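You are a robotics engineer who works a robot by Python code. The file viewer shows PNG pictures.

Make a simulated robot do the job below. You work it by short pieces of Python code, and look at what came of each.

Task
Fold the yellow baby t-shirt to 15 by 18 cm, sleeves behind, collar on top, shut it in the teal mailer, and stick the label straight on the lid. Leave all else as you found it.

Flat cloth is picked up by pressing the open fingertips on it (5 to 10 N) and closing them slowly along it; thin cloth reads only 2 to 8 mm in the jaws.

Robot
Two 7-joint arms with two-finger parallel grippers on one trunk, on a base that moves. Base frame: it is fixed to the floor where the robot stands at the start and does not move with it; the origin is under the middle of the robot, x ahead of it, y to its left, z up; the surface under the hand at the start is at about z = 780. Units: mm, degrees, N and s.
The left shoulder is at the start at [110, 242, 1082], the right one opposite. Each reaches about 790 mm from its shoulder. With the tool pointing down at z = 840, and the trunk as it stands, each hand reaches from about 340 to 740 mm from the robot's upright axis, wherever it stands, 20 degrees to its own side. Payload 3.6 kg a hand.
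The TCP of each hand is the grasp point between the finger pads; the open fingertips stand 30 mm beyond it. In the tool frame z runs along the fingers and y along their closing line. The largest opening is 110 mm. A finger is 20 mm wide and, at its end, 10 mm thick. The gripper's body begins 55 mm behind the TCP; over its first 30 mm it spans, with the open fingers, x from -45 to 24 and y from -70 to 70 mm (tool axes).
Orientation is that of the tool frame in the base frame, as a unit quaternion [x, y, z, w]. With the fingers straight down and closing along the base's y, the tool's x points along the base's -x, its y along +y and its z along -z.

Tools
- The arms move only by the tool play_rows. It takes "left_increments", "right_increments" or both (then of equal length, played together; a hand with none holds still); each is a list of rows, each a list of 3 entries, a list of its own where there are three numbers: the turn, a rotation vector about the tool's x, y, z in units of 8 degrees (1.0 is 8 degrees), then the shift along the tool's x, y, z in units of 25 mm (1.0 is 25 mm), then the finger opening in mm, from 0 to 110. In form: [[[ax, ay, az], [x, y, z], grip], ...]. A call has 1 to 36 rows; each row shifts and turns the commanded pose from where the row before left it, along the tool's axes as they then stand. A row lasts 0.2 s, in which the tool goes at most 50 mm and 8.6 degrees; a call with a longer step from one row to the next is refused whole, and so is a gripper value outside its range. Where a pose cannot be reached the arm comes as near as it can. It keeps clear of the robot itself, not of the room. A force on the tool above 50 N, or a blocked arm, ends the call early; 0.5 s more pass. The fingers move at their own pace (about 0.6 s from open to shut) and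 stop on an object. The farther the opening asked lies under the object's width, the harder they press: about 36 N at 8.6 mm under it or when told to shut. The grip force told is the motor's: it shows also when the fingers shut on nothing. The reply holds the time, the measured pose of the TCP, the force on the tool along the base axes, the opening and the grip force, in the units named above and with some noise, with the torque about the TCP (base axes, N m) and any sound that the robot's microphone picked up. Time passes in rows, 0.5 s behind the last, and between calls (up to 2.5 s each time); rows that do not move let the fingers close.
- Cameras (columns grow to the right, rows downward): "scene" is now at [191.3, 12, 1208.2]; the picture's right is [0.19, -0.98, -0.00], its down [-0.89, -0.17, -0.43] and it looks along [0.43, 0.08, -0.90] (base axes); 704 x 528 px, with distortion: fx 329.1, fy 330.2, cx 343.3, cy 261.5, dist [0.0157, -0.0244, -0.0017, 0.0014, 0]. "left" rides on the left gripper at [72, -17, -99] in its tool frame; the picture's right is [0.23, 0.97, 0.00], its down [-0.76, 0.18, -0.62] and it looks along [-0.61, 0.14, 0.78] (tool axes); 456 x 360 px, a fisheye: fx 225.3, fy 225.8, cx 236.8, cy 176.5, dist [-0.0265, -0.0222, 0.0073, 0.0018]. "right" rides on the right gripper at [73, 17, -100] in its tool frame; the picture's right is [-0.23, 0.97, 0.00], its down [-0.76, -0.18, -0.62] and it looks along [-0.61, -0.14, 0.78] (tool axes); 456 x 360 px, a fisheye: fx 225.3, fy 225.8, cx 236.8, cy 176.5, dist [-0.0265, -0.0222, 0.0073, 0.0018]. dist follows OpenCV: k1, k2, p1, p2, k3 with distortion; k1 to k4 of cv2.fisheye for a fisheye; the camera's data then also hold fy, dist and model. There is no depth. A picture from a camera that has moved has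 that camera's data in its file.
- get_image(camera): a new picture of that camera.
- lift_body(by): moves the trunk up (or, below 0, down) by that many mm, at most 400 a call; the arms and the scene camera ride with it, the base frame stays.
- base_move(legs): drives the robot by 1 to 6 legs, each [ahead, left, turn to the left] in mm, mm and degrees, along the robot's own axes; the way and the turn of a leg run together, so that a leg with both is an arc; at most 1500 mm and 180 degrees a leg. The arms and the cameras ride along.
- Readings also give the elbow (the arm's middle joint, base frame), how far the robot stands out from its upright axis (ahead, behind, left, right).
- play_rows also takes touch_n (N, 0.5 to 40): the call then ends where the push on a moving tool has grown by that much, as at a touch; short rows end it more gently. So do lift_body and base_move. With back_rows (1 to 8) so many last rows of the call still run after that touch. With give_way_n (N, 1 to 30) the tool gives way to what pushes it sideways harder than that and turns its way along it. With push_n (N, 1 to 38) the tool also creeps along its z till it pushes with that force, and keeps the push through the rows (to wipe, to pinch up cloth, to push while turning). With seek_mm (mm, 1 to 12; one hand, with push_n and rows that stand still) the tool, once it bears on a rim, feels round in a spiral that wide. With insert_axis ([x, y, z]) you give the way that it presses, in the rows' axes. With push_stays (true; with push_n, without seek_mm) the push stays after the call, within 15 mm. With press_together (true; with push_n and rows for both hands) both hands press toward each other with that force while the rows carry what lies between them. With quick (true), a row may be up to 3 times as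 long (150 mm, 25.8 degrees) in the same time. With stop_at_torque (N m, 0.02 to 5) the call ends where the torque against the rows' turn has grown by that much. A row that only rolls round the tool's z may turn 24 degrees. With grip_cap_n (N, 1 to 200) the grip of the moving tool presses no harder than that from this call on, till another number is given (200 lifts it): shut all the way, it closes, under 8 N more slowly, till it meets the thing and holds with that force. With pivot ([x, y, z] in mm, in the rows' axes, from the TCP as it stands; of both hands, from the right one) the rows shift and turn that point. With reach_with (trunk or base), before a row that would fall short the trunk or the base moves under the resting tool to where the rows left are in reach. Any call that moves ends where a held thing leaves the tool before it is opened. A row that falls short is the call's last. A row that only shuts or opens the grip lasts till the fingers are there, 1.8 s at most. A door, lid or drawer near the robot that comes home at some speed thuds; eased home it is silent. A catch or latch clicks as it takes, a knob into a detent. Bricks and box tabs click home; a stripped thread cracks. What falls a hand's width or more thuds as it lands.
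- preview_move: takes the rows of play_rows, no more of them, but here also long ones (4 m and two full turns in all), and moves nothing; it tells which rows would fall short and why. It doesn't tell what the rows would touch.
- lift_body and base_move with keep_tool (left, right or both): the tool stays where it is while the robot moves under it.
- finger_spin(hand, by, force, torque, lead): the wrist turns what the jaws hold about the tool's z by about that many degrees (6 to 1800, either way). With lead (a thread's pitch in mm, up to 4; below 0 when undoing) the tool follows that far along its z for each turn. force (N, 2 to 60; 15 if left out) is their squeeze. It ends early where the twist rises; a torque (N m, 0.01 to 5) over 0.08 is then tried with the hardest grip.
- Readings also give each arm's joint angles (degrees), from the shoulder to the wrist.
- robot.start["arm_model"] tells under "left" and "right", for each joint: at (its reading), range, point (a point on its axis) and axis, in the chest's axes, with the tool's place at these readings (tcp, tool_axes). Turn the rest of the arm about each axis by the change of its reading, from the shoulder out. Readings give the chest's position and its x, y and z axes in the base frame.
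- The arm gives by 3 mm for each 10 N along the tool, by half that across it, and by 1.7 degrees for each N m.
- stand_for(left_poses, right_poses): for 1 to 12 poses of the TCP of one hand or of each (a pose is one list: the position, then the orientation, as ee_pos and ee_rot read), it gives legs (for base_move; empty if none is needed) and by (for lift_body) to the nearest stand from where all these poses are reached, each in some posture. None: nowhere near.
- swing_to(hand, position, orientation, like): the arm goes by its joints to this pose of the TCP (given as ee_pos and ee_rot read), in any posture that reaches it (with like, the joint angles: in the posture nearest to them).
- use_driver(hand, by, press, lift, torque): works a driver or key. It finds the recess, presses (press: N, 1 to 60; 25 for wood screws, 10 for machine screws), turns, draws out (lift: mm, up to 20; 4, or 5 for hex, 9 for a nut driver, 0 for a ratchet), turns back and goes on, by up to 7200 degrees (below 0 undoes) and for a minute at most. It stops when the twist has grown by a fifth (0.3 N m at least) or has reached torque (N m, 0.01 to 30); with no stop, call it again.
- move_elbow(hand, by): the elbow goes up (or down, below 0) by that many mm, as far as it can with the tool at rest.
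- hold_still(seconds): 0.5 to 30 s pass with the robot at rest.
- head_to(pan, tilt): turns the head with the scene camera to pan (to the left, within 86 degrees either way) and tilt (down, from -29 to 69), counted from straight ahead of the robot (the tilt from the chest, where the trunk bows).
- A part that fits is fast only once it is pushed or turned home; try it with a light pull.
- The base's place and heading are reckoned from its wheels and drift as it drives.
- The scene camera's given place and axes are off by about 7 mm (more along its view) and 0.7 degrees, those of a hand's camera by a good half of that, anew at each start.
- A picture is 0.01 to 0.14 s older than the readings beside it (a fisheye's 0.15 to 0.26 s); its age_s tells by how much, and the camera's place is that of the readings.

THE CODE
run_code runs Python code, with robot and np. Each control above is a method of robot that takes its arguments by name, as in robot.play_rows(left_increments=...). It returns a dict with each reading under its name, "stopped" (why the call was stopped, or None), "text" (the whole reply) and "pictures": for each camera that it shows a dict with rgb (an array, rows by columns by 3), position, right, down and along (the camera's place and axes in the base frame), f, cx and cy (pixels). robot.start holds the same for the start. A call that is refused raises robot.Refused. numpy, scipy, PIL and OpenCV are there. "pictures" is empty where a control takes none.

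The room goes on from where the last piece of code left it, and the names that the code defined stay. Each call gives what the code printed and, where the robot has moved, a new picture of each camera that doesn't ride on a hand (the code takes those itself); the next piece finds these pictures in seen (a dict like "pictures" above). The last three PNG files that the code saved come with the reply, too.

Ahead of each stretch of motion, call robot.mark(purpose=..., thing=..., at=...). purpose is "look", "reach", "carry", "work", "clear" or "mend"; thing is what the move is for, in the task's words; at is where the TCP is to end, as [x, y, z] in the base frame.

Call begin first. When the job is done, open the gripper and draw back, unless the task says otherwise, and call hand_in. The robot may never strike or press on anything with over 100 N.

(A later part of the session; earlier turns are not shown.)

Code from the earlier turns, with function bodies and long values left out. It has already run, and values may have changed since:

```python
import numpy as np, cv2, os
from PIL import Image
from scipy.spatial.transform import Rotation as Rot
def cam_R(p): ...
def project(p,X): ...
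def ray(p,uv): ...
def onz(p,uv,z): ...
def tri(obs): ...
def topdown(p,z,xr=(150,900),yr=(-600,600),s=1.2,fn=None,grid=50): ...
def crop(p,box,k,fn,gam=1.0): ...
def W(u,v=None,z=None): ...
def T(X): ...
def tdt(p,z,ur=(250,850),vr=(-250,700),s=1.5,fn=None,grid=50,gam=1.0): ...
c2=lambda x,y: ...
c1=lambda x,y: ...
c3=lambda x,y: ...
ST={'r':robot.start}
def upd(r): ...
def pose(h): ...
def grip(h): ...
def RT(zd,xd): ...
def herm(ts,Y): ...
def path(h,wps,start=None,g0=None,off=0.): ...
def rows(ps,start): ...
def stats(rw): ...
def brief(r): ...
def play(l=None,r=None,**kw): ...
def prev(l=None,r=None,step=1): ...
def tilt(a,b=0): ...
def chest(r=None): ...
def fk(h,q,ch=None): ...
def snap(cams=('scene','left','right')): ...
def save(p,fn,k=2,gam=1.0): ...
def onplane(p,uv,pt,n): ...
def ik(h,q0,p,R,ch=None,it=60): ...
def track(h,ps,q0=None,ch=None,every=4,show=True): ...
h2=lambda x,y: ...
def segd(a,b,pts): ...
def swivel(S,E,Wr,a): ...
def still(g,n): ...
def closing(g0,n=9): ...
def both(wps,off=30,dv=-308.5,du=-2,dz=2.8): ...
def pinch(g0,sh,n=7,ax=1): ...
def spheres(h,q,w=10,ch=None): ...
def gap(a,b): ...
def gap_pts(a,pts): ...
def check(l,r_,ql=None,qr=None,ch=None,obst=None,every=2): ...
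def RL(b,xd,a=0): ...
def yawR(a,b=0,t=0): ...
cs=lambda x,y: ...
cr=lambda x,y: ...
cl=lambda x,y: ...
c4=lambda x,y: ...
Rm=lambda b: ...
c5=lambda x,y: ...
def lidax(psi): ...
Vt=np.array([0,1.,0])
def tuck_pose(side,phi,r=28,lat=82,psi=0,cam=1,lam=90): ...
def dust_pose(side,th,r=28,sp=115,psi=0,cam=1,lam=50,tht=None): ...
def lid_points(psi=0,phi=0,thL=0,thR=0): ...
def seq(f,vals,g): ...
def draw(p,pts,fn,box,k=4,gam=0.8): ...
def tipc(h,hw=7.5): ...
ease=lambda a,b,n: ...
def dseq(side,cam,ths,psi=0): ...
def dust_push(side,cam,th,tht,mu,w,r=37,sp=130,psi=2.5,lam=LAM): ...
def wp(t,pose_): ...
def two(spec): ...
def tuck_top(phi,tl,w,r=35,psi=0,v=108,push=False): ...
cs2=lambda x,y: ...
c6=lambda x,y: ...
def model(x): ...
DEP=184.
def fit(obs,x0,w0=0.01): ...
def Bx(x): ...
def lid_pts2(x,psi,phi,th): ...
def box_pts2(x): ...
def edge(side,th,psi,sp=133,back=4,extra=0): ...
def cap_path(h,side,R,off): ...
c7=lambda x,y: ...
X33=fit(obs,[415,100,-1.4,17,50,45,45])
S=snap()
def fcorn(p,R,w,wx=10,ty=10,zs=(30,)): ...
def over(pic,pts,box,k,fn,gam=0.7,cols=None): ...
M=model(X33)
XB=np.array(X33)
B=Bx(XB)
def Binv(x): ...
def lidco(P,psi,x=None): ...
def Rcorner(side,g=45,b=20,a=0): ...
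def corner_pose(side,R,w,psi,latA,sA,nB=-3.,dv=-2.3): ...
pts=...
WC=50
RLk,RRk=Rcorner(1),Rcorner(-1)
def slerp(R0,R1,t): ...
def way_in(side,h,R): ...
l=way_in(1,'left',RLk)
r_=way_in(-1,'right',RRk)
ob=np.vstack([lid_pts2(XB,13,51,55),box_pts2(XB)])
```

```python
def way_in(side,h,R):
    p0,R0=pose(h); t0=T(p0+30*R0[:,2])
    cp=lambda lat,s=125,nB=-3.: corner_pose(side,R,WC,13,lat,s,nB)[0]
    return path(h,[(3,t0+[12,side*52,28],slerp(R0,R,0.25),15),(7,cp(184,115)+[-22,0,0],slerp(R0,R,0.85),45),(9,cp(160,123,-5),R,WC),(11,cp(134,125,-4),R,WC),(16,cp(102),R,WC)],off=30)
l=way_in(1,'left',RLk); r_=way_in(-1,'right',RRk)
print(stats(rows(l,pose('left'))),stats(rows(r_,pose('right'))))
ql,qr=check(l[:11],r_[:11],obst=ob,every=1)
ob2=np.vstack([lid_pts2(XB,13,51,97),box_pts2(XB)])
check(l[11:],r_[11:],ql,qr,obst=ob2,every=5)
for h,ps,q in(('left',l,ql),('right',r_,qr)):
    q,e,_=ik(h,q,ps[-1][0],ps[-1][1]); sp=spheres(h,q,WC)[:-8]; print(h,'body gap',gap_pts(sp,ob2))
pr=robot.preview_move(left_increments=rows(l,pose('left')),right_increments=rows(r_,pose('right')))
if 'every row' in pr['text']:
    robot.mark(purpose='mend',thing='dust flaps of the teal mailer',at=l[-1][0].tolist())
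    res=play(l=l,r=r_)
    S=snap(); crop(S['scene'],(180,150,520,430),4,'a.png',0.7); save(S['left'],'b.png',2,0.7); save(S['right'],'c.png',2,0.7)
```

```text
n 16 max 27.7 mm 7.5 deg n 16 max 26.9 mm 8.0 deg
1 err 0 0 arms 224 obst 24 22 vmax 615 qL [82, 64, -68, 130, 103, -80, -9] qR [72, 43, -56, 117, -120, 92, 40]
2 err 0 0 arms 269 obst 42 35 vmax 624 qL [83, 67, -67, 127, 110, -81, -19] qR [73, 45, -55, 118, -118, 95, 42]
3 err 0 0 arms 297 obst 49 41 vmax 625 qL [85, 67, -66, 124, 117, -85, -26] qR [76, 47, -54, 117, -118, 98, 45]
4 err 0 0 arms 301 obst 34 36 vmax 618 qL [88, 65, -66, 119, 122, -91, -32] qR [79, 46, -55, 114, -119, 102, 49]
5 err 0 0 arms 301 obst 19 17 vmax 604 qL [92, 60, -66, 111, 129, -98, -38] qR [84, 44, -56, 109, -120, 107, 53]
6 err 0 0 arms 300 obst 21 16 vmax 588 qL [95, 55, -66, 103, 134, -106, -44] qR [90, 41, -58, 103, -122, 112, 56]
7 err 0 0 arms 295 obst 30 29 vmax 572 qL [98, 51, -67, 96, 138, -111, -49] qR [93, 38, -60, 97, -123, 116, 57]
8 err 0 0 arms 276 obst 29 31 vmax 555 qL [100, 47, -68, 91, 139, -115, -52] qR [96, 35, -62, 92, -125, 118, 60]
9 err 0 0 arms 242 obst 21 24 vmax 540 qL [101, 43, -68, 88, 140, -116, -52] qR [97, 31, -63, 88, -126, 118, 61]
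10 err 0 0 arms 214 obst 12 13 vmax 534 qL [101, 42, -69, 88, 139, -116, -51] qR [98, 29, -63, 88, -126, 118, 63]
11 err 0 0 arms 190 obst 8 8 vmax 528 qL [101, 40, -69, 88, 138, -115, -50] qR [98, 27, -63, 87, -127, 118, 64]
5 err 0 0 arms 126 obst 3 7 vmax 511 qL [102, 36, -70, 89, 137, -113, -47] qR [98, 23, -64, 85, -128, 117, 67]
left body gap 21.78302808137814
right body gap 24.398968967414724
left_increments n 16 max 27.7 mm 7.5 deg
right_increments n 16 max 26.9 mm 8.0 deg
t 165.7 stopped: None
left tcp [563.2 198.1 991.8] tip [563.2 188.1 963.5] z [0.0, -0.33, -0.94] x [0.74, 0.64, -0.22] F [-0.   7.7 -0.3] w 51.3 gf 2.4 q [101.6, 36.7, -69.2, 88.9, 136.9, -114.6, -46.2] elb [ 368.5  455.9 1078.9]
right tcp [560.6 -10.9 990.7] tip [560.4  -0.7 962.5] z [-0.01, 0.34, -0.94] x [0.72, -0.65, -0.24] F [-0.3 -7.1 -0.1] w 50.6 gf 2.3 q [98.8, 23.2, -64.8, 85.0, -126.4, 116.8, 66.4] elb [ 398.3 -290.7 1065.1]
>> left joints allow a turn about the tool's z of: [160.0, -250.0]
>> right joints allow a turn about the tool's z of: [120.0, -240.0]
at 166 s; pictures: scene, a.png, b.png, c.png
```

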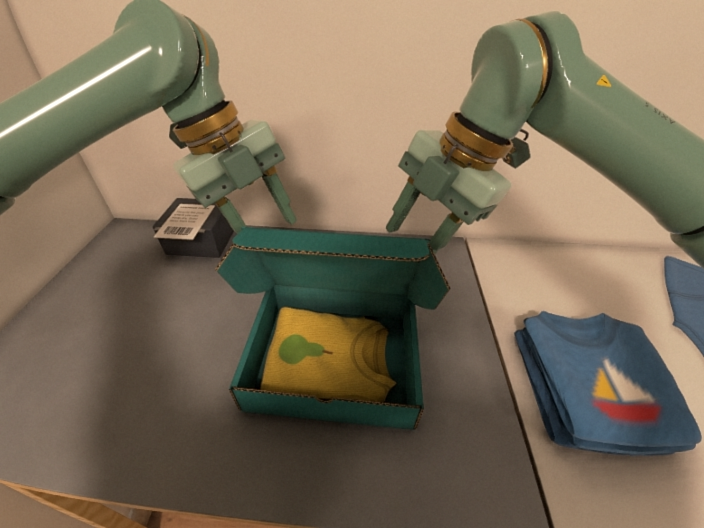

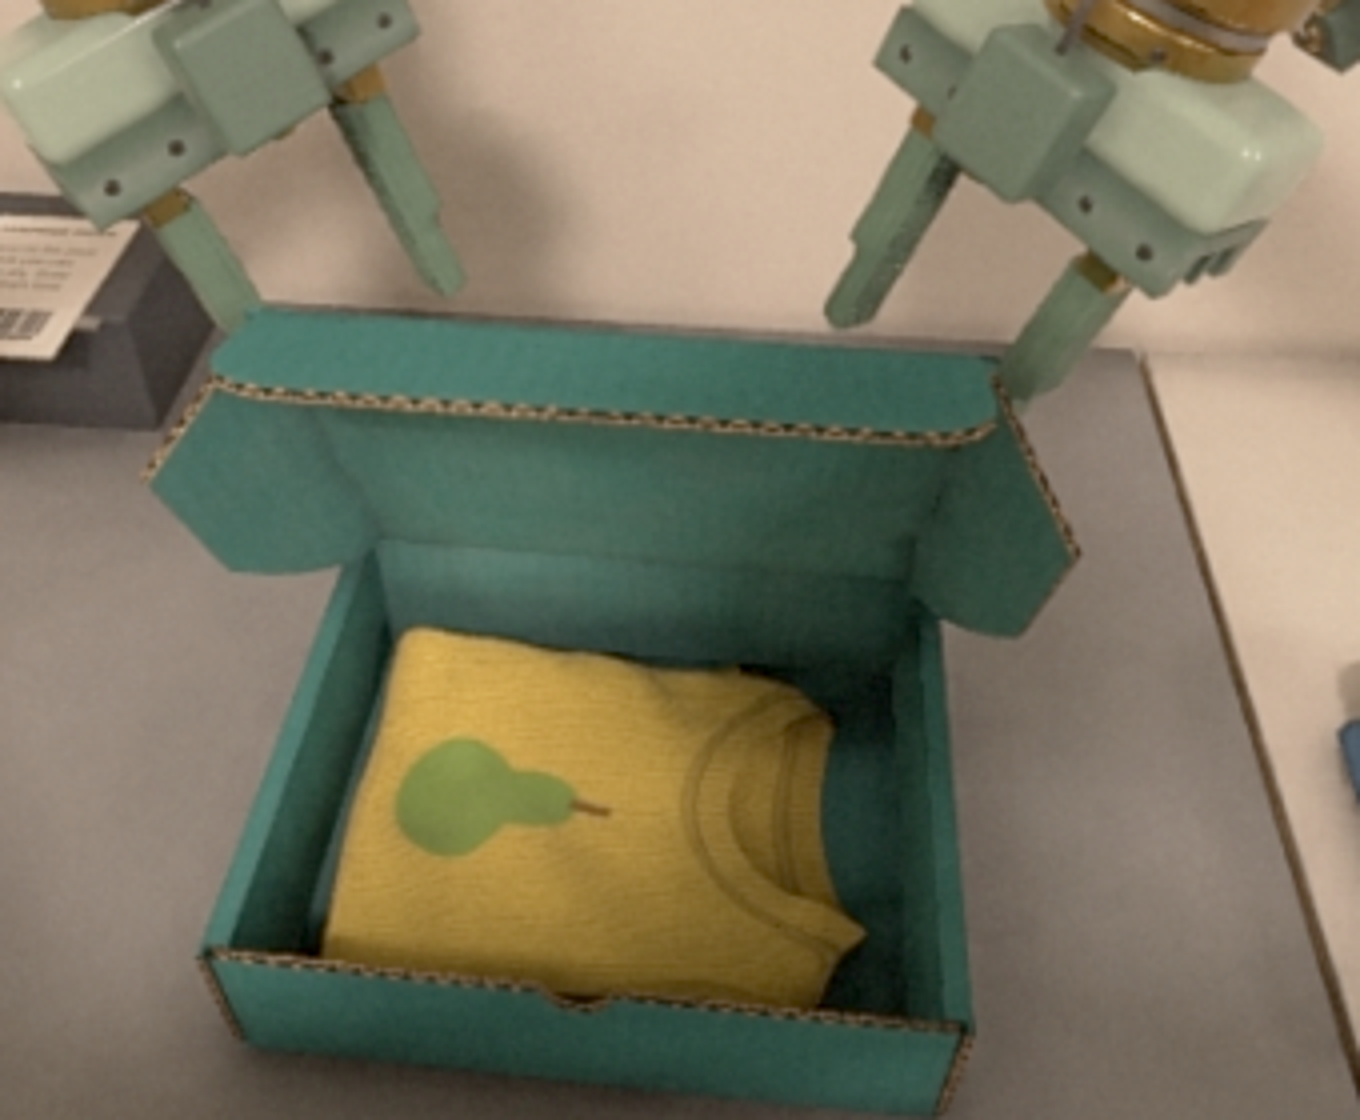

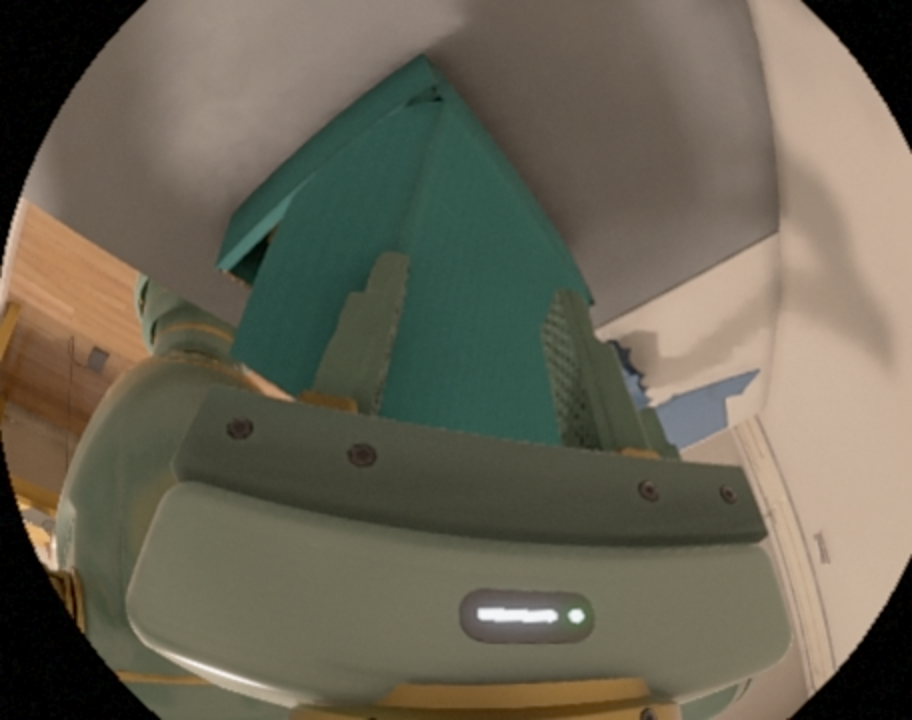

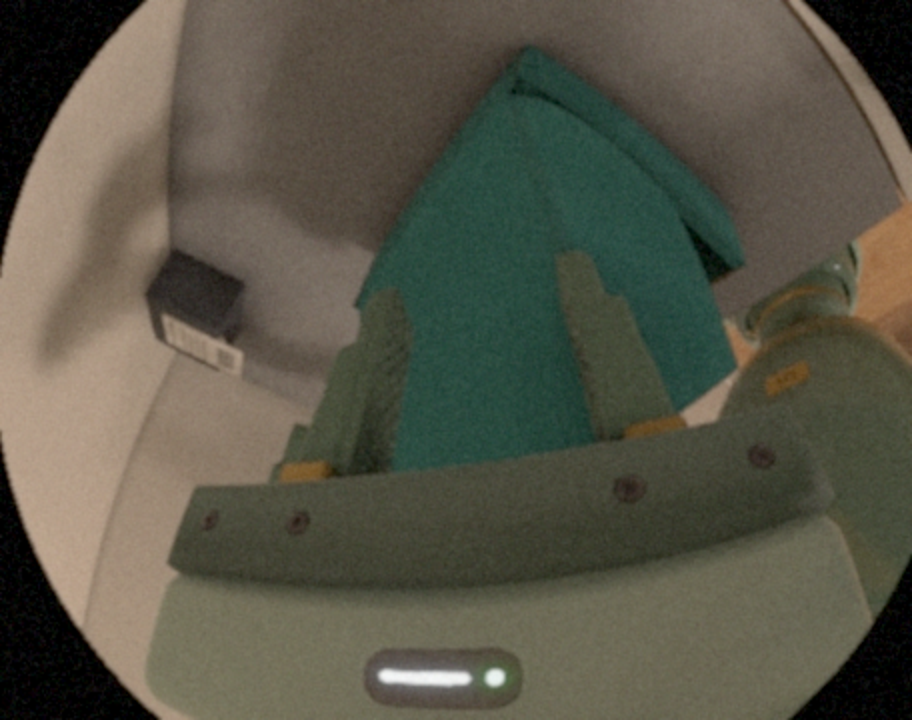

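```python
def z4(x,y,box=(180,150),k=4): return (box[0]+(x+.5)/k-.5, box[1]+(y+.5)/k-.5)
sc=S['scene']
obs=[(sc,'FTL',z4(200,953)),(sc,'FTR',z4(974,1030)),(sc,'FBL',z4(244,1044)),(sc,'FBR',z4(941,1114)),
     (sc,'CL',z4(258,308)),(sc,'CR',z4(999,357)),(sc,'DL',z4(142,478)),(sc,'DR',z4(1081,552)),(sc,'TL',z4(268,390)),(sc,'TR',z4(938,440))]
X34=fit(obs,X33)
M=model(X34)
pts=[W(v) for v in M.values()]
for h in('left','right'):
    c=fcorn(*pose(h),51); pts+=list(c[1])+list(c[-1])
    print(h,{k:np.round(lidco(v,X34[3],X34)).tolist() for k,v in c.items()})
over(sc,pts,(180,150,520,430),4,'a.png')
B34=Bx(X34); s_,n_=lidax(X34[3])
def outline(x,side,th,psi=None):
    s,n=lidax(x[3] if psi is None else psi); Bq=Bx(x); d=side*Vt*np.cos(np.radians(th))+n*np.sin(np.radians(th))
    return [W(Bq(np.array([DEP,0,845.])+s*a+side*105*Vt+d*r)) for a,r in[(0,0),(30,0),(60,0),(90,0),(120,0),(150,0),(5,12),(23,31),(72,55),(100,56),(125,56),(152,56)]]
over(S['left'],outline(X34,1,X34[5])+pts,(60,0,360,240),4,'b.png'); over(S['right'],outline(X34,-1,X34[6])+pts,(120,0,420,240),4,'c.png')
```

```text
fit uf,vc,yaw,psi,phi,thL,thR [395.3  96.7  -1.   22.6  52.9  53.3  58.2]
[[0.9, -0.8], [1.0, 0.0], [0.6, -0.7], [1.3, 0.9], [-0.3, -0.4], [-0.7, -0.9], [1.2, -1.2], [-0.1, -0.1], [-5.3, 0.7], [2.2, 0.3]]
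left {-1: [[122.0, -5.0, 105.0], [122.0, 3.0, 112.0], [112.0, -17.0, 118.0], [113.0, -9.0, 125.0]], 1: [[120.0, -42.0, 70.0], [120.0, -49.0, 63.0], [110.0, -54.0, 83.0], [110.0, -61.0, 76.0]]}
right {-1: [[119.0, -42.0, -71.0], [119.0, -49.0, -64.0], [109.0, -53.0, -83.0], [109.0, -61.0, -76.0]], 1: [[121.0, -5.0, -106.0], [122.0, 2.0, -113.0], [111.0, -16.0, -119.0], [112.0, -9.0, -125.0]]}
at 166 s; pictures: a.png, b.png, c.png
```

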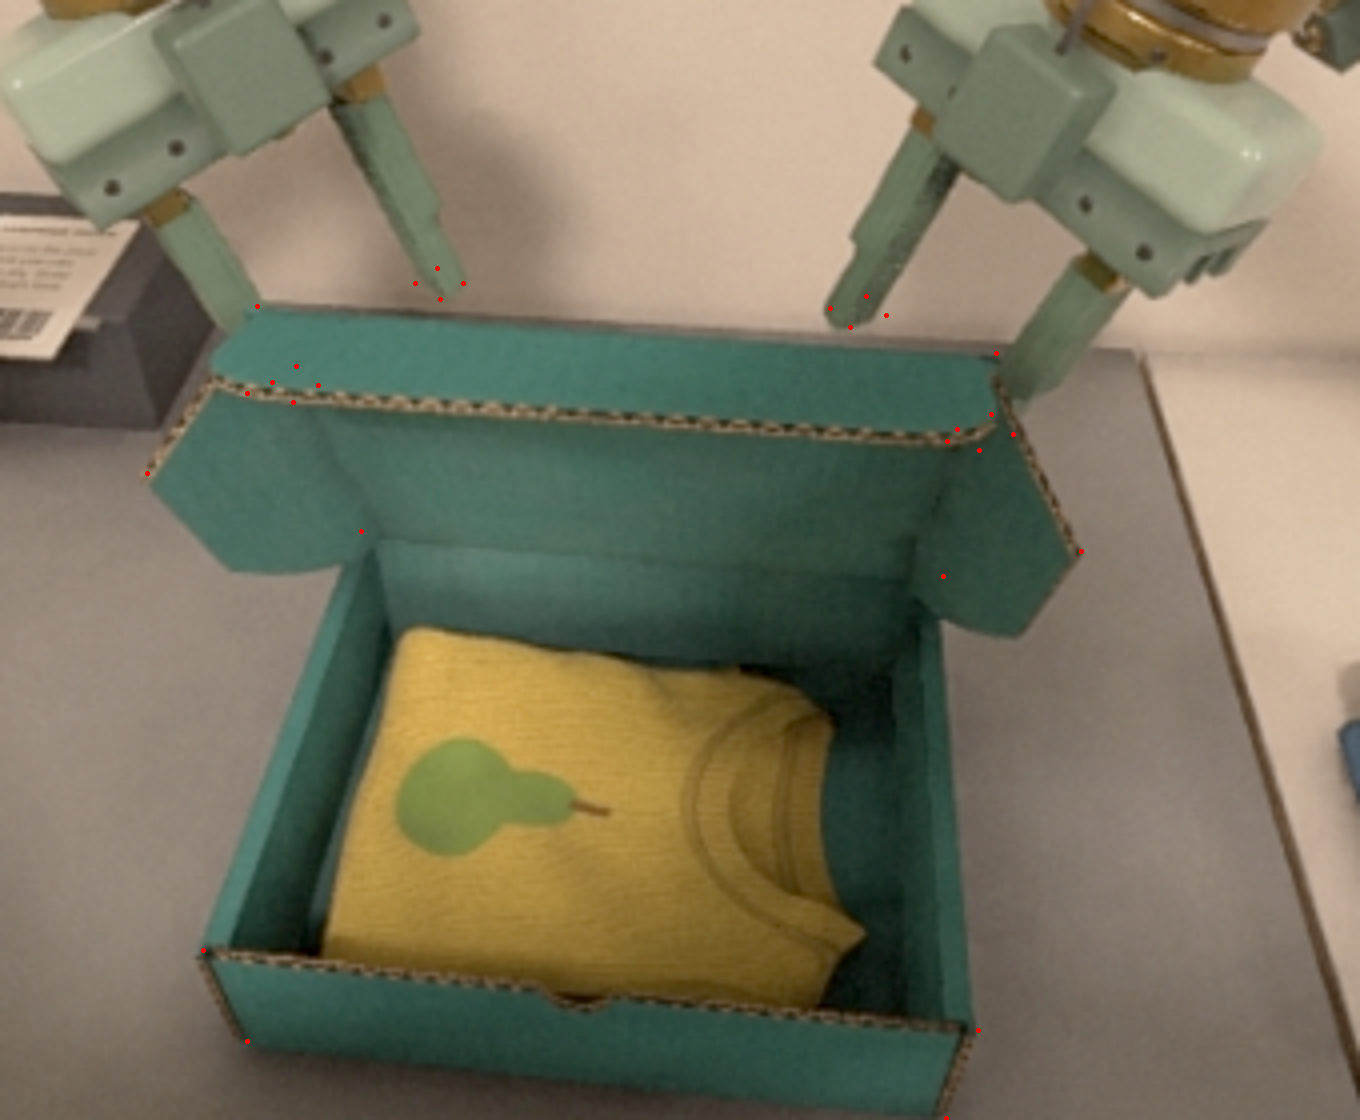

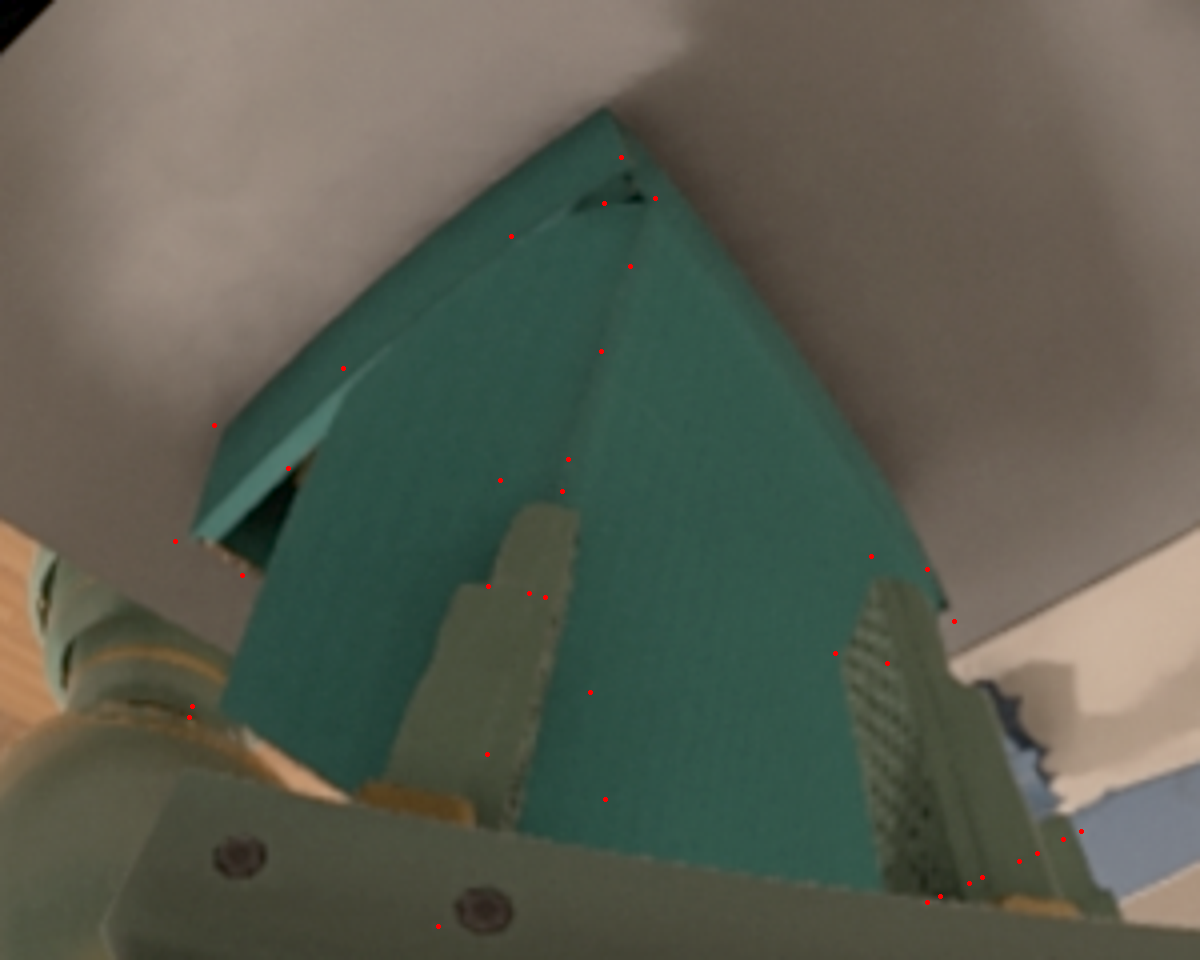

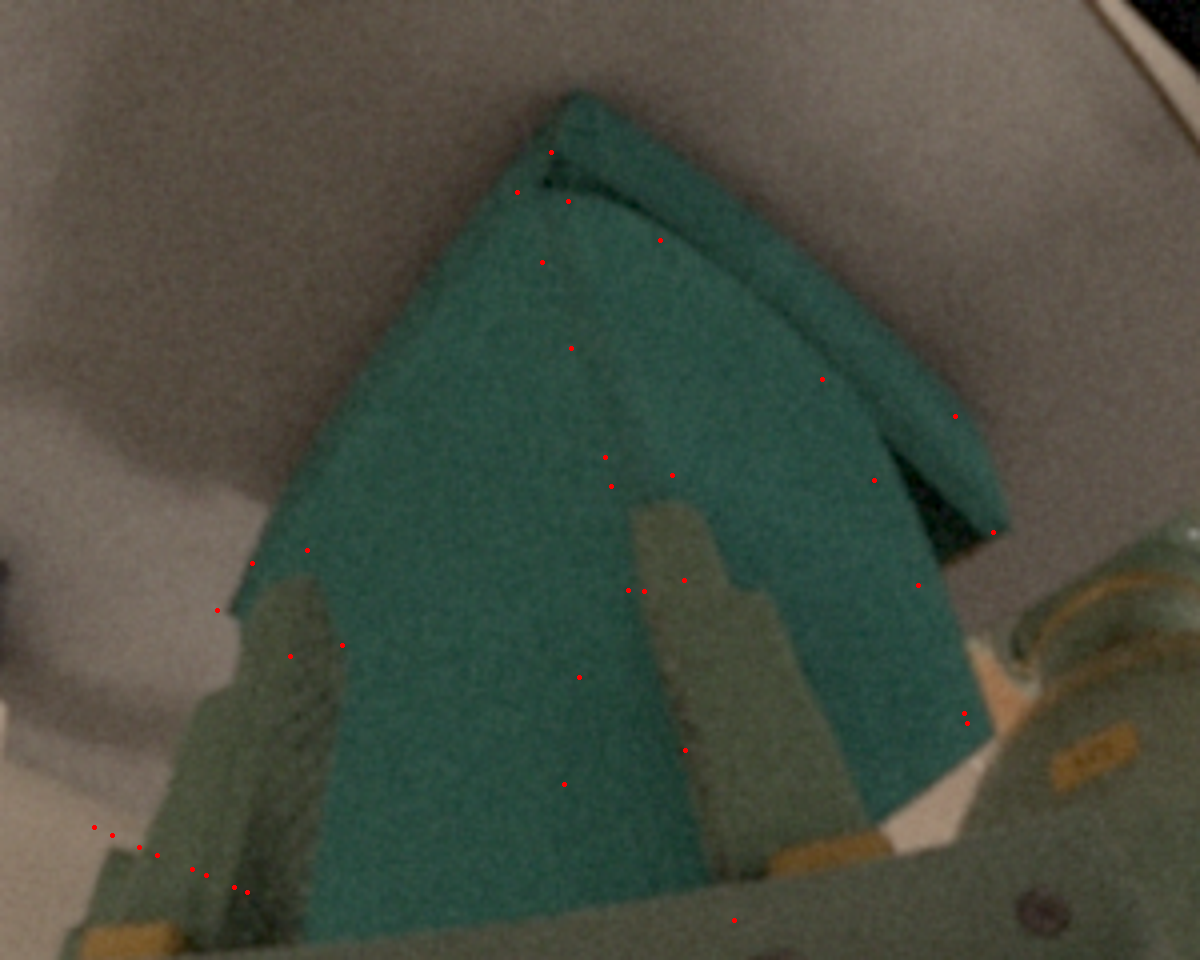

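```python
XB=np.array(X34); B=Bx(XB)
def fsurf(w,sg,step=2.):
    "surface points of one finger in the tool frame"
    out=[]
    for z in np.arange(29,-50,-step):
        ty=8 if z>10 else 13
        for x in np.linspace(-9.5,9.5,11):
            out+= [(x,sg*w/2,z),(x,sg*(w/2+ty),z)]
        for y in np.linspace(0,ty,5): out+=[(-9.5,sg*(w/2+y),z),(9.5,sg*(w/2+y),z)]
    return np.array(out)
def boxdist(Pt,lo,hi): 
    d=np.maximum(np.maximum(np.array(lo)-Pt,Pt-np.array(hi)),0); return np.linalg.norm(d,axis=1).min()
def bodygap(p,R,pts):
    Q=(pts-p)@R
    return min(boxdist(Q,(-26,-70,-118),(26,70,-55)),boxdist(Q,(-45,-25,-115),(0,25,-55)),boxdist(Q,(50,-40,-125),(92,40,-85)))
def fingergap(p,R,w,pts):
    Q=(pts-p)@R
    return [boxdist(Q,(-10,w/2,-55),(10,w/2+12,30)),boxdist(Q,(-10,-w/2-12,-55),(10,-w/2,30))]
def hold_pose(side,R,w,psi,th,sA,nB=-4.,dv=-1.0,extra=0):
    p0=W(B([DEP,0,845.]))-30*R[:,2]
    F={sg:lidco(p0+fsurf(w,sg)@R.T,psi) for sg in(-1,1)}
    kA=max(F,key=lambda k:F[k][:,1].mean()); A=F[kA]; Bf=F[-kA]
    a=A[np.argmin(side*A[:,2])]; b=Bf[np.argmax(Bf[:,1])]
    ds,dn=sA-a[0],nB-b[1]; t=np.radians(th)
    A2=A+[ds,dn,0]
    # lateral shift at which the finger just touches the flap's outer face
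    r=(A2[:,1]+1.5*np.cos(t))/np.sin(t); ok=(r<np.interp(A2[:,0],[0,5,23,72,152,170],[0,12,31,56,56,0]))&(r>0)
    need=105+r*np.cos(t)+1.5*np.sin(t)-side*A2[:,2]; need[~ok]=-1e9; i=np.argmax(need); dl=side*(need[i]+extra)
    s,n=lidax(psi); d=np.array([ds,dn,dl])
    tip=B(np.array([DEP,0,845.])+s*ds+n*dn+Vt*dl)+[0,dv,0]
    return tip,dict(tipA=a+d,con=A[i]+d,B=b+d,up=29-fsurf(w,kA)[i][2])
for (g,b,a0,a1) in[(45,16,-18,8)]:
    for side,h in((1,'left'),(-1,'right')):
        q=ST['r'][h+'_joint angles']
        for psi,th,a,w,sA in[(22.6,53,a0,78,120),(22.6,75,a0,90,120),(22.6,96,a0,92,120),(40,96,(a0+a1)/2,80,120),(58,93,a1,70,120)]:
            R=Rcorner(side,g,b,a); tip,inf=hold_pose(side,R,w,psi,th,sA); p=W(tip)-30*R[:,2]
            q,e,pts=ik(h,q,p,R,it=200); sp=spheres(h,q,w)
            print(h,psi,th,np.round(tip),{k:np.round(v).tolist() for k,v in inf.items()},np.round(q).astype(int).tolist(),'e %.0f'%e,'body %.0f'%bodygap(p,R,lid_pts2(XB,psi,53,th)),'wall',np.round(fingergap(p,R,w,box_pts2(XB))))
```

```text
left 22.6 53 [526. 209. 933.] {'tipA': [120.0, 46.0, 137.0], 'con': [124.0, 43.0, 139.0], 'B': [97.0, -4.0, 82.0], 'up': 6.0} [104, 36, -79, 82, 156, -126, -41] e 0 body 22 wall [84. 89.]
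left 22.6 75 [523. 188. 929.] {'tipA': [120.0, 54.0, 120.0], 'con': [121.0, 53.0, 121.0], 'B': [94.0, -4.0, 57.0], 'up': 2.0} [103, 33, -79, 82, 154, -124, -40] e 0 body 11 wall [80. 82.]
left 22.6 96 [522. 168. 929.] {'tipA': [120.0, 55.0, 101.0], 'con': [120.0, 55.0, 101.0], 'B': [93.0, -4.0, 36.0], 'up': 0.0} [103, 31, -79, 82, 153, -122, -39] e 0 body 5 wall [80. 81.]
left 40 96 [503. 173. 910.] {'tipA': [120.0, 46.0, 102.0], 'con': [120.0, 46.0, 102.0], 'B': [93.0, -4.0, 46.0], 'up': 0.0} [97, 39, -73, 102, 135, -111, -38] e 0 body 14 wall [78. 55.]
left 58 93 [489. 181. 884.] {'tipA': [120.0, 38.0, 104.0], 'con': [120.0, 38.0, 104.0], 'B': [91.0, -4.0, 57.0], 'up': 0.0} [91, 46, -71, 118, 116, -102, -35] e 0 body 23 wall [63. 25.]
right 22.6 53 [522. -23. 932.] {'tipA': [120.0, 46.0, -138.0], 'con': [123.0, 43.0, -140.0], 'B': [96.0, -4.0, -83.0], 'up': 4.0} [99, 23, -71, 79, -120, 128, 60] e 0 body 23 wall [90. 82.]
right 22.6 75 [520.  -2. 929.] {'tipA': [120.0, 54.0, -121.0], 'con': [120.0, 54.0, -121.0], 'B': [93.0, -4.0, -57.0], 'up': 0.0} [98, 20, -71, 78, -121, 127, 63] e 0 body 12 wall [83. 79.]
right 22.6 96 [520.  19. 928.] {'tipA': [120.0, 55.0, -101.0], 'con': [120.0, 55.0, -101.0], 'B': [92.0, -4.0, -36.0], 'up': 0.0} [98, 17, -71, 76, -121, 126, 64] e 0 body 6 wall [81. 78.]
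right 40 96 [500.  14. 909.] {'tipA': [120.0, 46.0, -102.0], 'con': [120.0, 46.0, -102.0], 'B': [92.0, -4.0, -46.0], 'up': 0.0} [93, 24, -67, 97, -129, 117, 77] e 0 body 14 wall [55. 77.]
right 58 93 [487.   7. 884.] {'tipA': [120.0, 38.0, -105.0], 'con': [120.0, 38.0, -105.0], 'B': [90.0, -4.0, -57.0], 'up': 0.0} [88, 29, -68, 113, -140, 111, 88] e 0 body 24 wall [26. 62.]
at 166 s; pictures: none, as the robot has not moved
```

```python
G,Bt=55,15
for side,h in((1,'left'),(-1,'right')):
    q=ST['r'][h+'_joint angles']
    for psi,th,a,w,sA in[(22.6,53,-14,78,127),(22.6,75,-14,89,127),(22.6,96,-14,91,127),(32,96,-8,85,127),(42,95,0,74,125),(58,93,12,66,122)]:
        R=Rcorner(side,G,Bt,a); tip,inf=hold_pose(side,R,w,psi,th,sA); p=W(tip)-30*R[:,2]
        q,e,pts=ik(h,q,p,R,it=200); sp=spheres(h,q,w)
        print(h,psi,th,np.round(tip),{k:np.round(v).tolist() for k,v in inf.items()},np.round(q).astype(int).tolist(),'e %.0f'%e,'body %.0f'%bodygap(p,R,lid_pts2(XB,psi,53,th)),'wall',np.round(fingergap(p,R,w,box_pts2(XB))))
```

```text
left 22.6 53 [520. 213. 936.] {'tipA': [127.0, 54.0, 135.0], 'con': [141.0, 43.0, 139.0], 'B': [99.0, -4.0, 90.0], 'up': 18.0} [105, 39, -80, 88, 152, -121, -32] e 0 body 20 wall [86. 94.]
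left 22.6 75 [516. 193. 932.] {'tipA': [127.0, 62.0, 117.0], 'con': [138.0, 54.0, 121.0], 'B': [95.0, -4.0, 66.0], 'up': 14.0} [105, 36, -80, 88, 150, -119, -30] e 0 body 11 wall [83. 87.]
left 22.6 96 [515. 172. 932.] {'tipA': [127.0, 63.0, 97.0], 'con': [138.0, 55.0, 101.0], 'B': [95.0, -4.0, 45.0], 'up': 14.0} [105, 34, -80, 88, 149, -118, -29] e 0 body 5 wall [82. 85.]
left 32 96 [505. 177. 921.] {'tipA': [127.0, 57.0, 100.0], 'con': [128.0, 56.0, 101.0], 'B': [93.0, -4.0, 51.0], 'up': 2.0} [102, 38, -77, 98, 140, -112, -29] e 0 body 9 wall [79. 71.]
left 42 95 [497. 182. 908.] {'tipA': [125.0, 48.0, 102.0], 'con': [125.0, 48.0, 102.0], 'B': [93.0, -4.0, 60.0], 'up': 0.0} [98, 43, -75, 108, 129, -107, -28] e 0 body 14 wall [76. 54.]
left 58 93 [487. 188. 884.] {'tipA': [122.0, 41.0, 104.0], 'con': [122.0, 41.0, 104.0], 'B': [89.0, -4.0, 68.0], 'up': 0.0} [92, 48, -74, 122, 111, -99, -24] e 0 body 19 wall [55. 24.]
right 22.6 53 [516. -26. 935.] {'tipA': [127.0, 53.0, -135.0], 'con': [141.0, 43.0, -139.0], 'B': [98.0, -4.0, -90.0], 'up': 18.0} [98, 25, -69, 85, -124, 127, 74] e 0 body 21 wall [94. 85.]
right 22.6 75 [513.  -5. 932.] {'tipA': [127.0, 61.0, -117.0], 'con': [138.0, 53.0, -121.0], 'B': [94.0, -4.0, -66.0], 'up': 14.0} [97, 22, -68, 84, -124, 127, 76] e 0 body 12 wall [87. 82.]
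right 22.6 96 [513.  15. 931.] {'tipA': [127.0, 63.0, -98.0], 'con': [136.0, 56.0, -101.0], 'B': [94.0, -4.0, -46.0], 'up': 12.0} [97, 19, -68, 82, -125, 126, 78] e 0 body 6 wall [86. 81.]
right 32 96 [503.  11. 920.] {'tipA': [127.0, 57.0, -100.0], 'con': [128.0, 55.0, -101.0], 'B': [93.0, -4.0, -51.0], 'up': 2.0} [94, 22, -67, 93, -128, 122, 84] e 0 body 10 wall [71. 79.]
right 42 95 [494.   5. 908.] {'tipA': [125.0, 48.0, -102.0], 'con': [125.0, 48.0, -102.0], 'B': [93.0, -4.0, -60.0], 'up': 0.0} [91, 26, -66, 103, -134, 118, 90] e 0 body 15 wall [54. 74.]
right 58 93 [484.   0. 884.] {'tipA': [122.0, 41.0, -104.0], 'con': [122.0, 41.0, -104.0], 'B': [89.0, -4.0, -68.0], 'up': 0.0} [87, 30, -68, 117, -145, 112, 99] e 0 body 20 wall [24. 54.]
at 166 s; pictures: none, as the robot has not moved
```

```python
G,Bt=55,17
def to_pre(side,h):
    p0,R0=pose(h); t0=T(p0+30*R0[:,2]); R=Rcorner(side,G,Bt,-14)
    e,inf=hold_pose(side,R,78,22.6,53 if side>0 else 56,130,nB=-7,extra=9)
    return path(h,[(2,t0+[-6,side*20,-4],slerp(R0,R,0.3),56),(4,e+[12,side*6,6],slerp(R0,R,0.8),72),(6,e,R,78)],off=30)
l=to_pre(1,'left'); r_=to_pre(-1,'right')
print(stats(rows(l,pose('left'))),stats(rows(r_,pose('right'))))
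ob=np.vstack([lid_pts2(XB,22.6,53,55),box_pts2(XB)])
for a,b in zip(l,r_): print(np.round(fingergap(*a,ob)),round(bodygap(*a[:2],ob)),np.round(fingergap(*b,ob)),round(bodygap(*b[:2],ob)),a[2])
pr=robot.preview_move(left_increments=rows(l,pose('left')),right_increments=rows(r_,pose('right'))); print(pr['text'])
```

```text
n 6 max 17.0 mm 5.2 deg n 6 max 16.9 mm 5.2 deg
[40.  8.] 39 [ 8. 40.] 40 50.0
[38. 15.] 43 [16. 38.] 44 56.0
[28. 17.] 44 [18. 29.] 44 64.0
[17. 14.] 40 [15. 17.] 40 72.0
[8. 9.] 33 [10.  9.] 34 72.0
[ 7. 10.] 29 [10.  7.] 30 78.0
every row is in reach
at 166 s; pictures: scene
```

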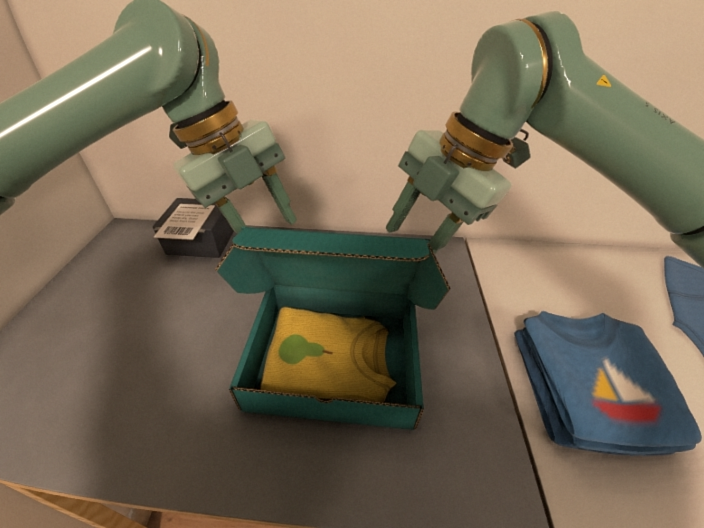

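```python
robot.mark(purpose='mend',thing='dust flaps of the teal mailer',at=l[-1][0].tolist())
res=play(l=l,r=r_)
print('miss',T(pose('left')[0]-l[-1][0]),T(pose('right')[0]-r_[-1][0]))
S=snap(); sc=S['scene']
def allpts(x,wl,wr):
    pts=[W(v) for v in model(x).values()]
    for h,w in(('left',wl),('right',wr)):
        c=fcorn(*pose(h),w); pts+=list(c[1])+list(c[-1])
    return pts
pts=allpts(XB,78,78)
over(sc,pts,(180,150,520,430),4,'a.png')
over(S['left'],outline(XB,1,XB[5])+pts,(60,0,360,240),4,'b.png'); over(S['right'],outline(XB,-1,XB[6])+pts,(120,0,420,240),4,'c.png')
```

```text
left_increments n 6 max 17.0 mm 5.2 deg
right_increments n 6 max 16.9 mm 5.2 deg
t 167.4 stopped: None
left tcp [527.5 229.1 967.1] tip [520.5 220.2 939.3] z [-0.23, -0.3, -0.93] x [0.54, 0.75, -0.38] F [ 0.  -0.1  0. ] w 78.2 gf 0.1 q [104.1, 40.7, -77.9, 87.9, 152.4, -120.3, -33.7] elb [ 357.5  473.1 1085. ]
right tcp [522.9 -40.5 966.7] tip [516.  -31.8 938.8] z [-0.23, 0.29, -0.93] x [0.51, -0.78, -0.37] F [-0.2  1.3 -1.3] w 77.7 gf 0.1 q [96.2, 26.5, -65.8, 86.3, -123.5, 127.3, 73.7] elb [ 391.3 -307.6 1051. ]
>> left joints allow a turn about the tool's z of: [170.0, -230.0]
>> right joints allow a turn about the tool's z of: [120.0, -250.0]
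miss [-0.3 -2.1 -0.8] [-0.9  2.6 -0.9]
at 167 s; pictures: scene, a.png, b.png, c.png
```

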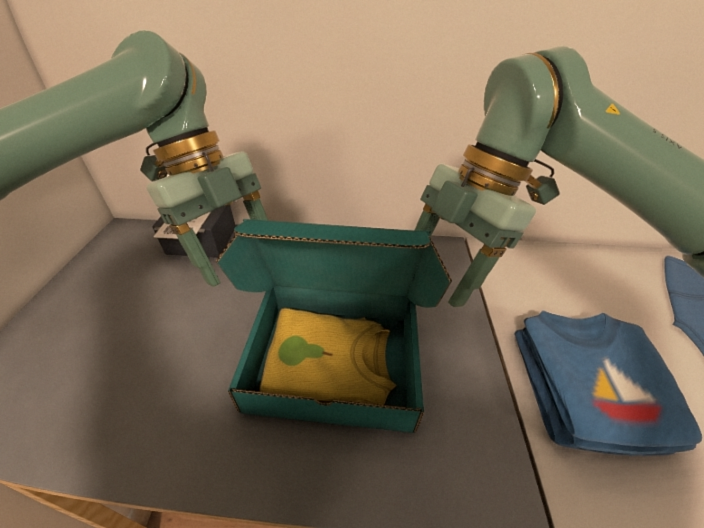

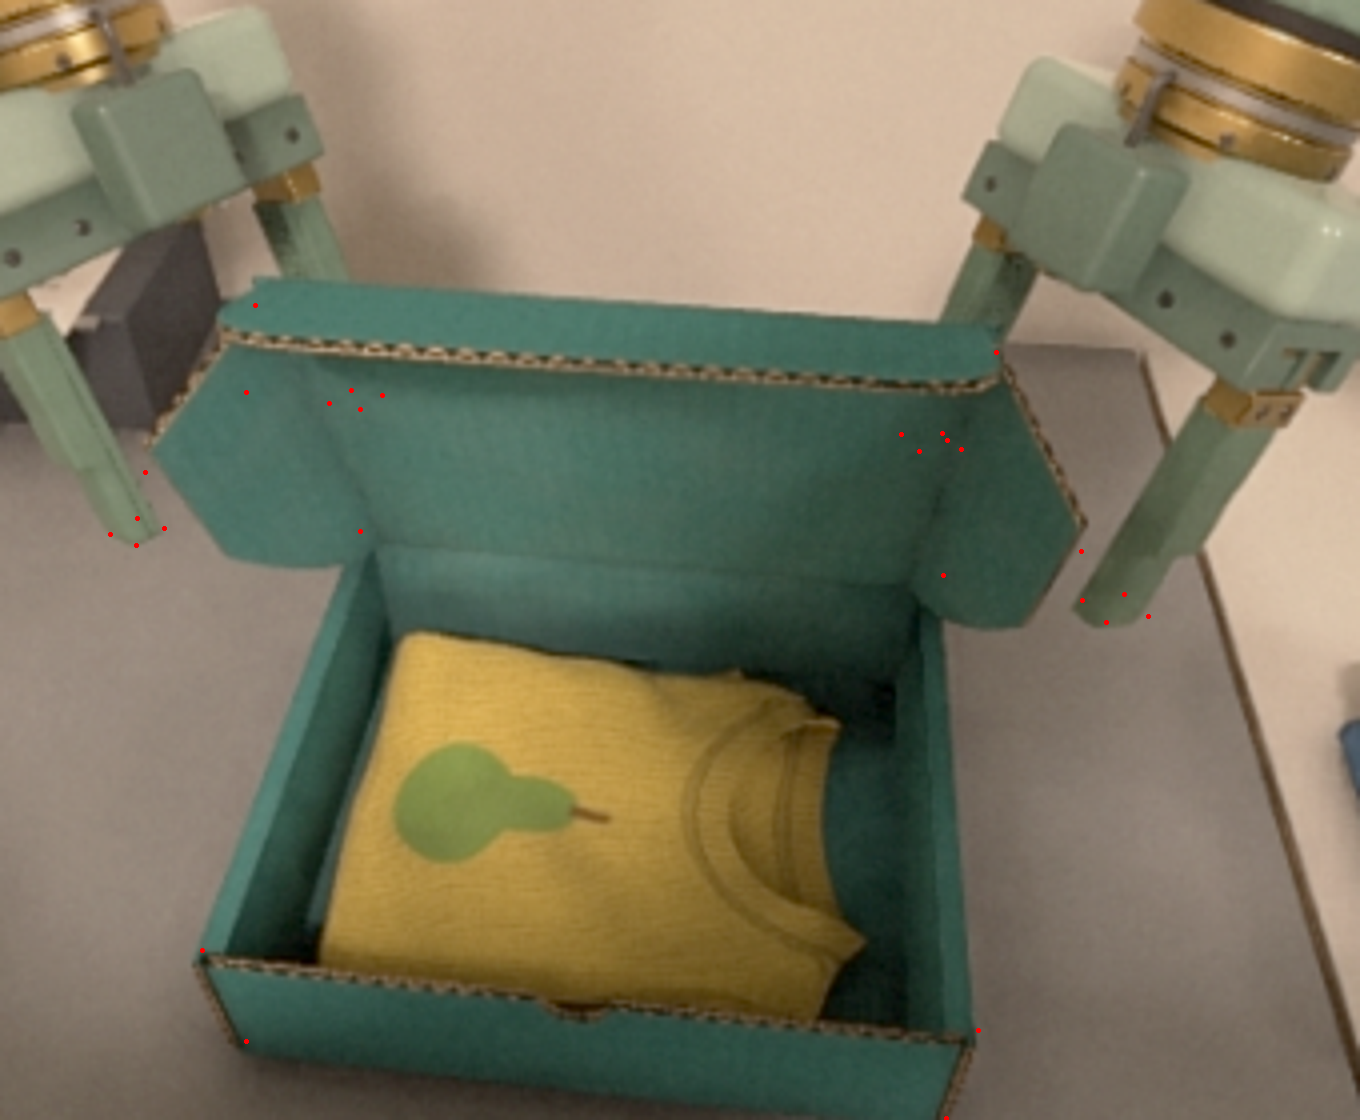

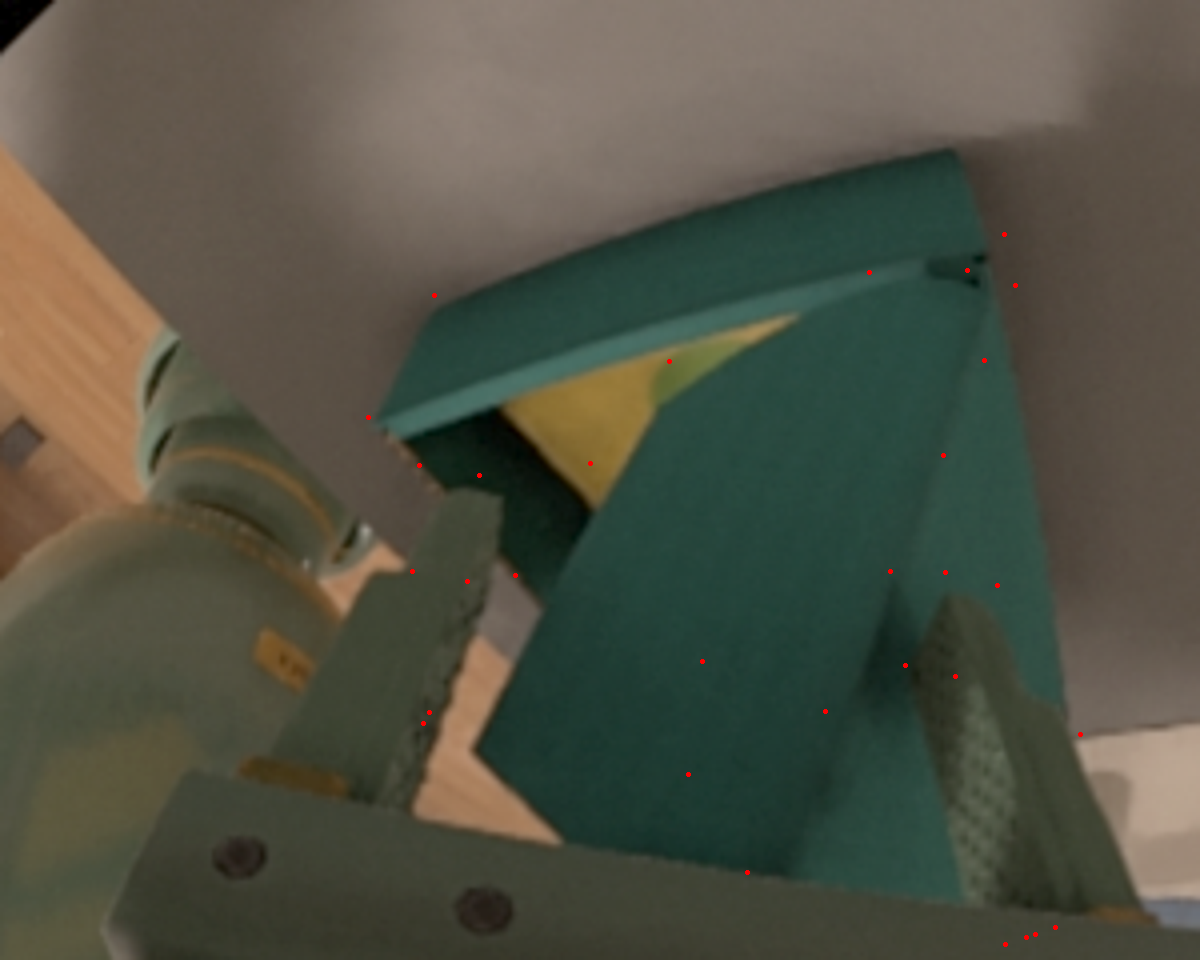

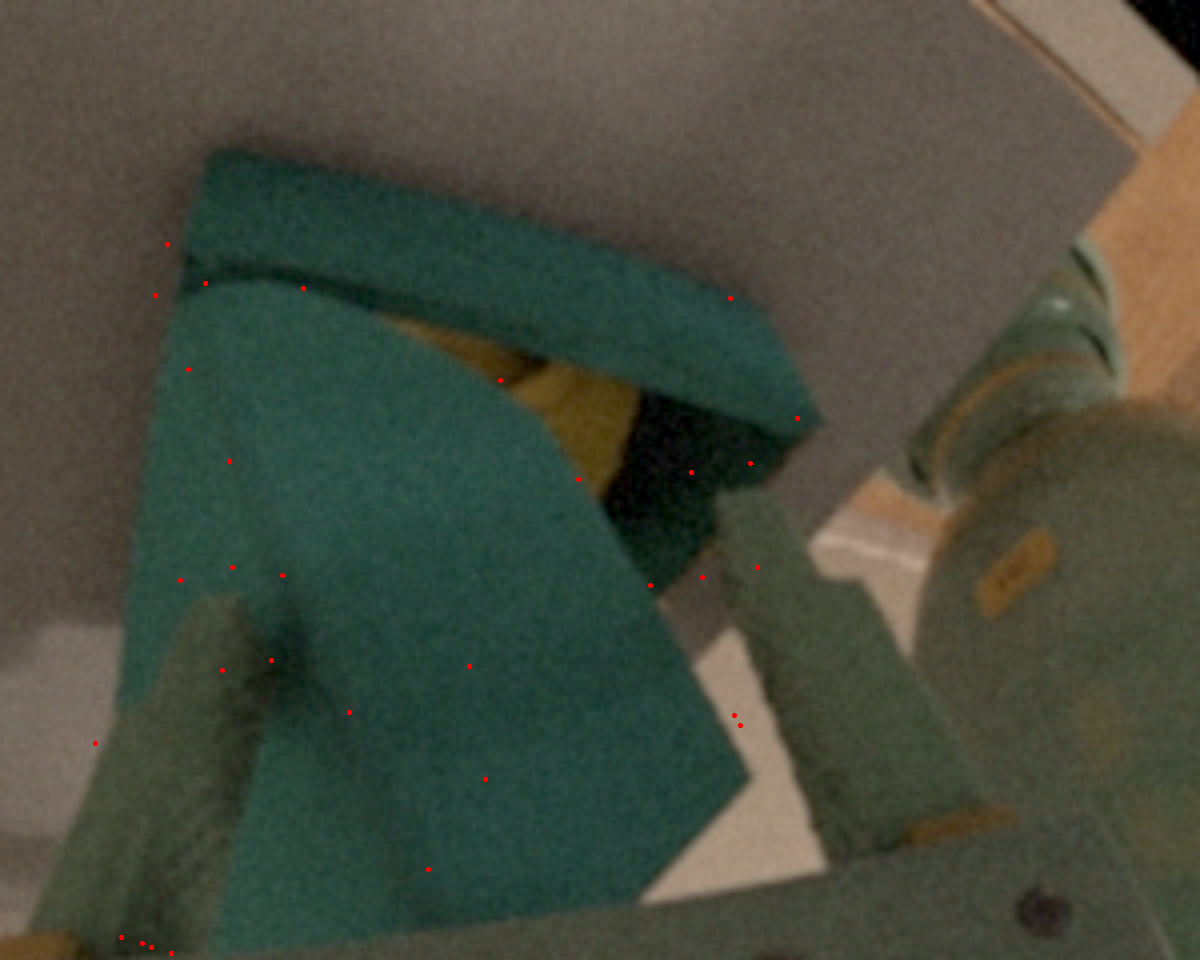

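```python
obs=[(sc,'FTL',z4(197,959)),(sc,'FTR',z4(974,1040)),(sc,'FBL',z4(240,1047)),
     (sc,'CL',z4(254,279)),(sc,'CR',z4(1000,326)),(sc,'DL',z4(145,444)),(sc,'DR',z4(1086,521)),(sc,'TL',z4(243,337)),(sc,'TR',z4(962,390))]
X35=fit(obs,X34)
for h in('left','right'):
    c=fcorn(*pose(h),78)
    print(h,{k:np.round(lidco(v,X35[3],X35)).tolist() for k,v in c.items()})
pts=allpts(X35,78,78)
over(sc,pts,(180,150,520,430),4,'a.png')
over(S['left'],outline(X35,1,X35[5])+pts,(60,0,360,240),4,'b.png'); over(S['right'],outline(X35,-1,X35[6])+pts,(120,0,420,240),4,'c.png')
```

```text
fit uf,vc,yaw,psi,phi,thL,thR [392.2  97.2  -1.2  19.1  49.9  52.2  56.7]
[[0.2, -0.2], [0.9, 0.5], [0.4, 0.6], [1.6, 0.4], [-0.9, 0.3], [-0.2, 0.2], [0.3, 0.6], [1.3, 0.5], [-3.1, -0.9]]
left {-1: [[125.0, 58.0, 140.0], [127.0, 65.0, 146.0], [114.0, 50.0, 155.0], [117.0, 58.0, 161.0]], 1: [[102.0, -2.0, 96.0], [100.0, -10.0, 90.0], [92.0, -10.0, 111.0], [89.0, -17.0, 105.0]]}
right {-1: [[101.0, -2.0, -96.0], [98.0, -10.0, -91.0], [91.0, -10.0, -112.0], [88.0, -17.0, -106.0]], 1: [[124.0, 57.0, -141.0], [127.0, 65.0, -147.0], [114.0, 50.0, -156.0], [117.0, 57.0, -162.0]]}
at 167 s; pictures: a.png, b.png, c.png
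```

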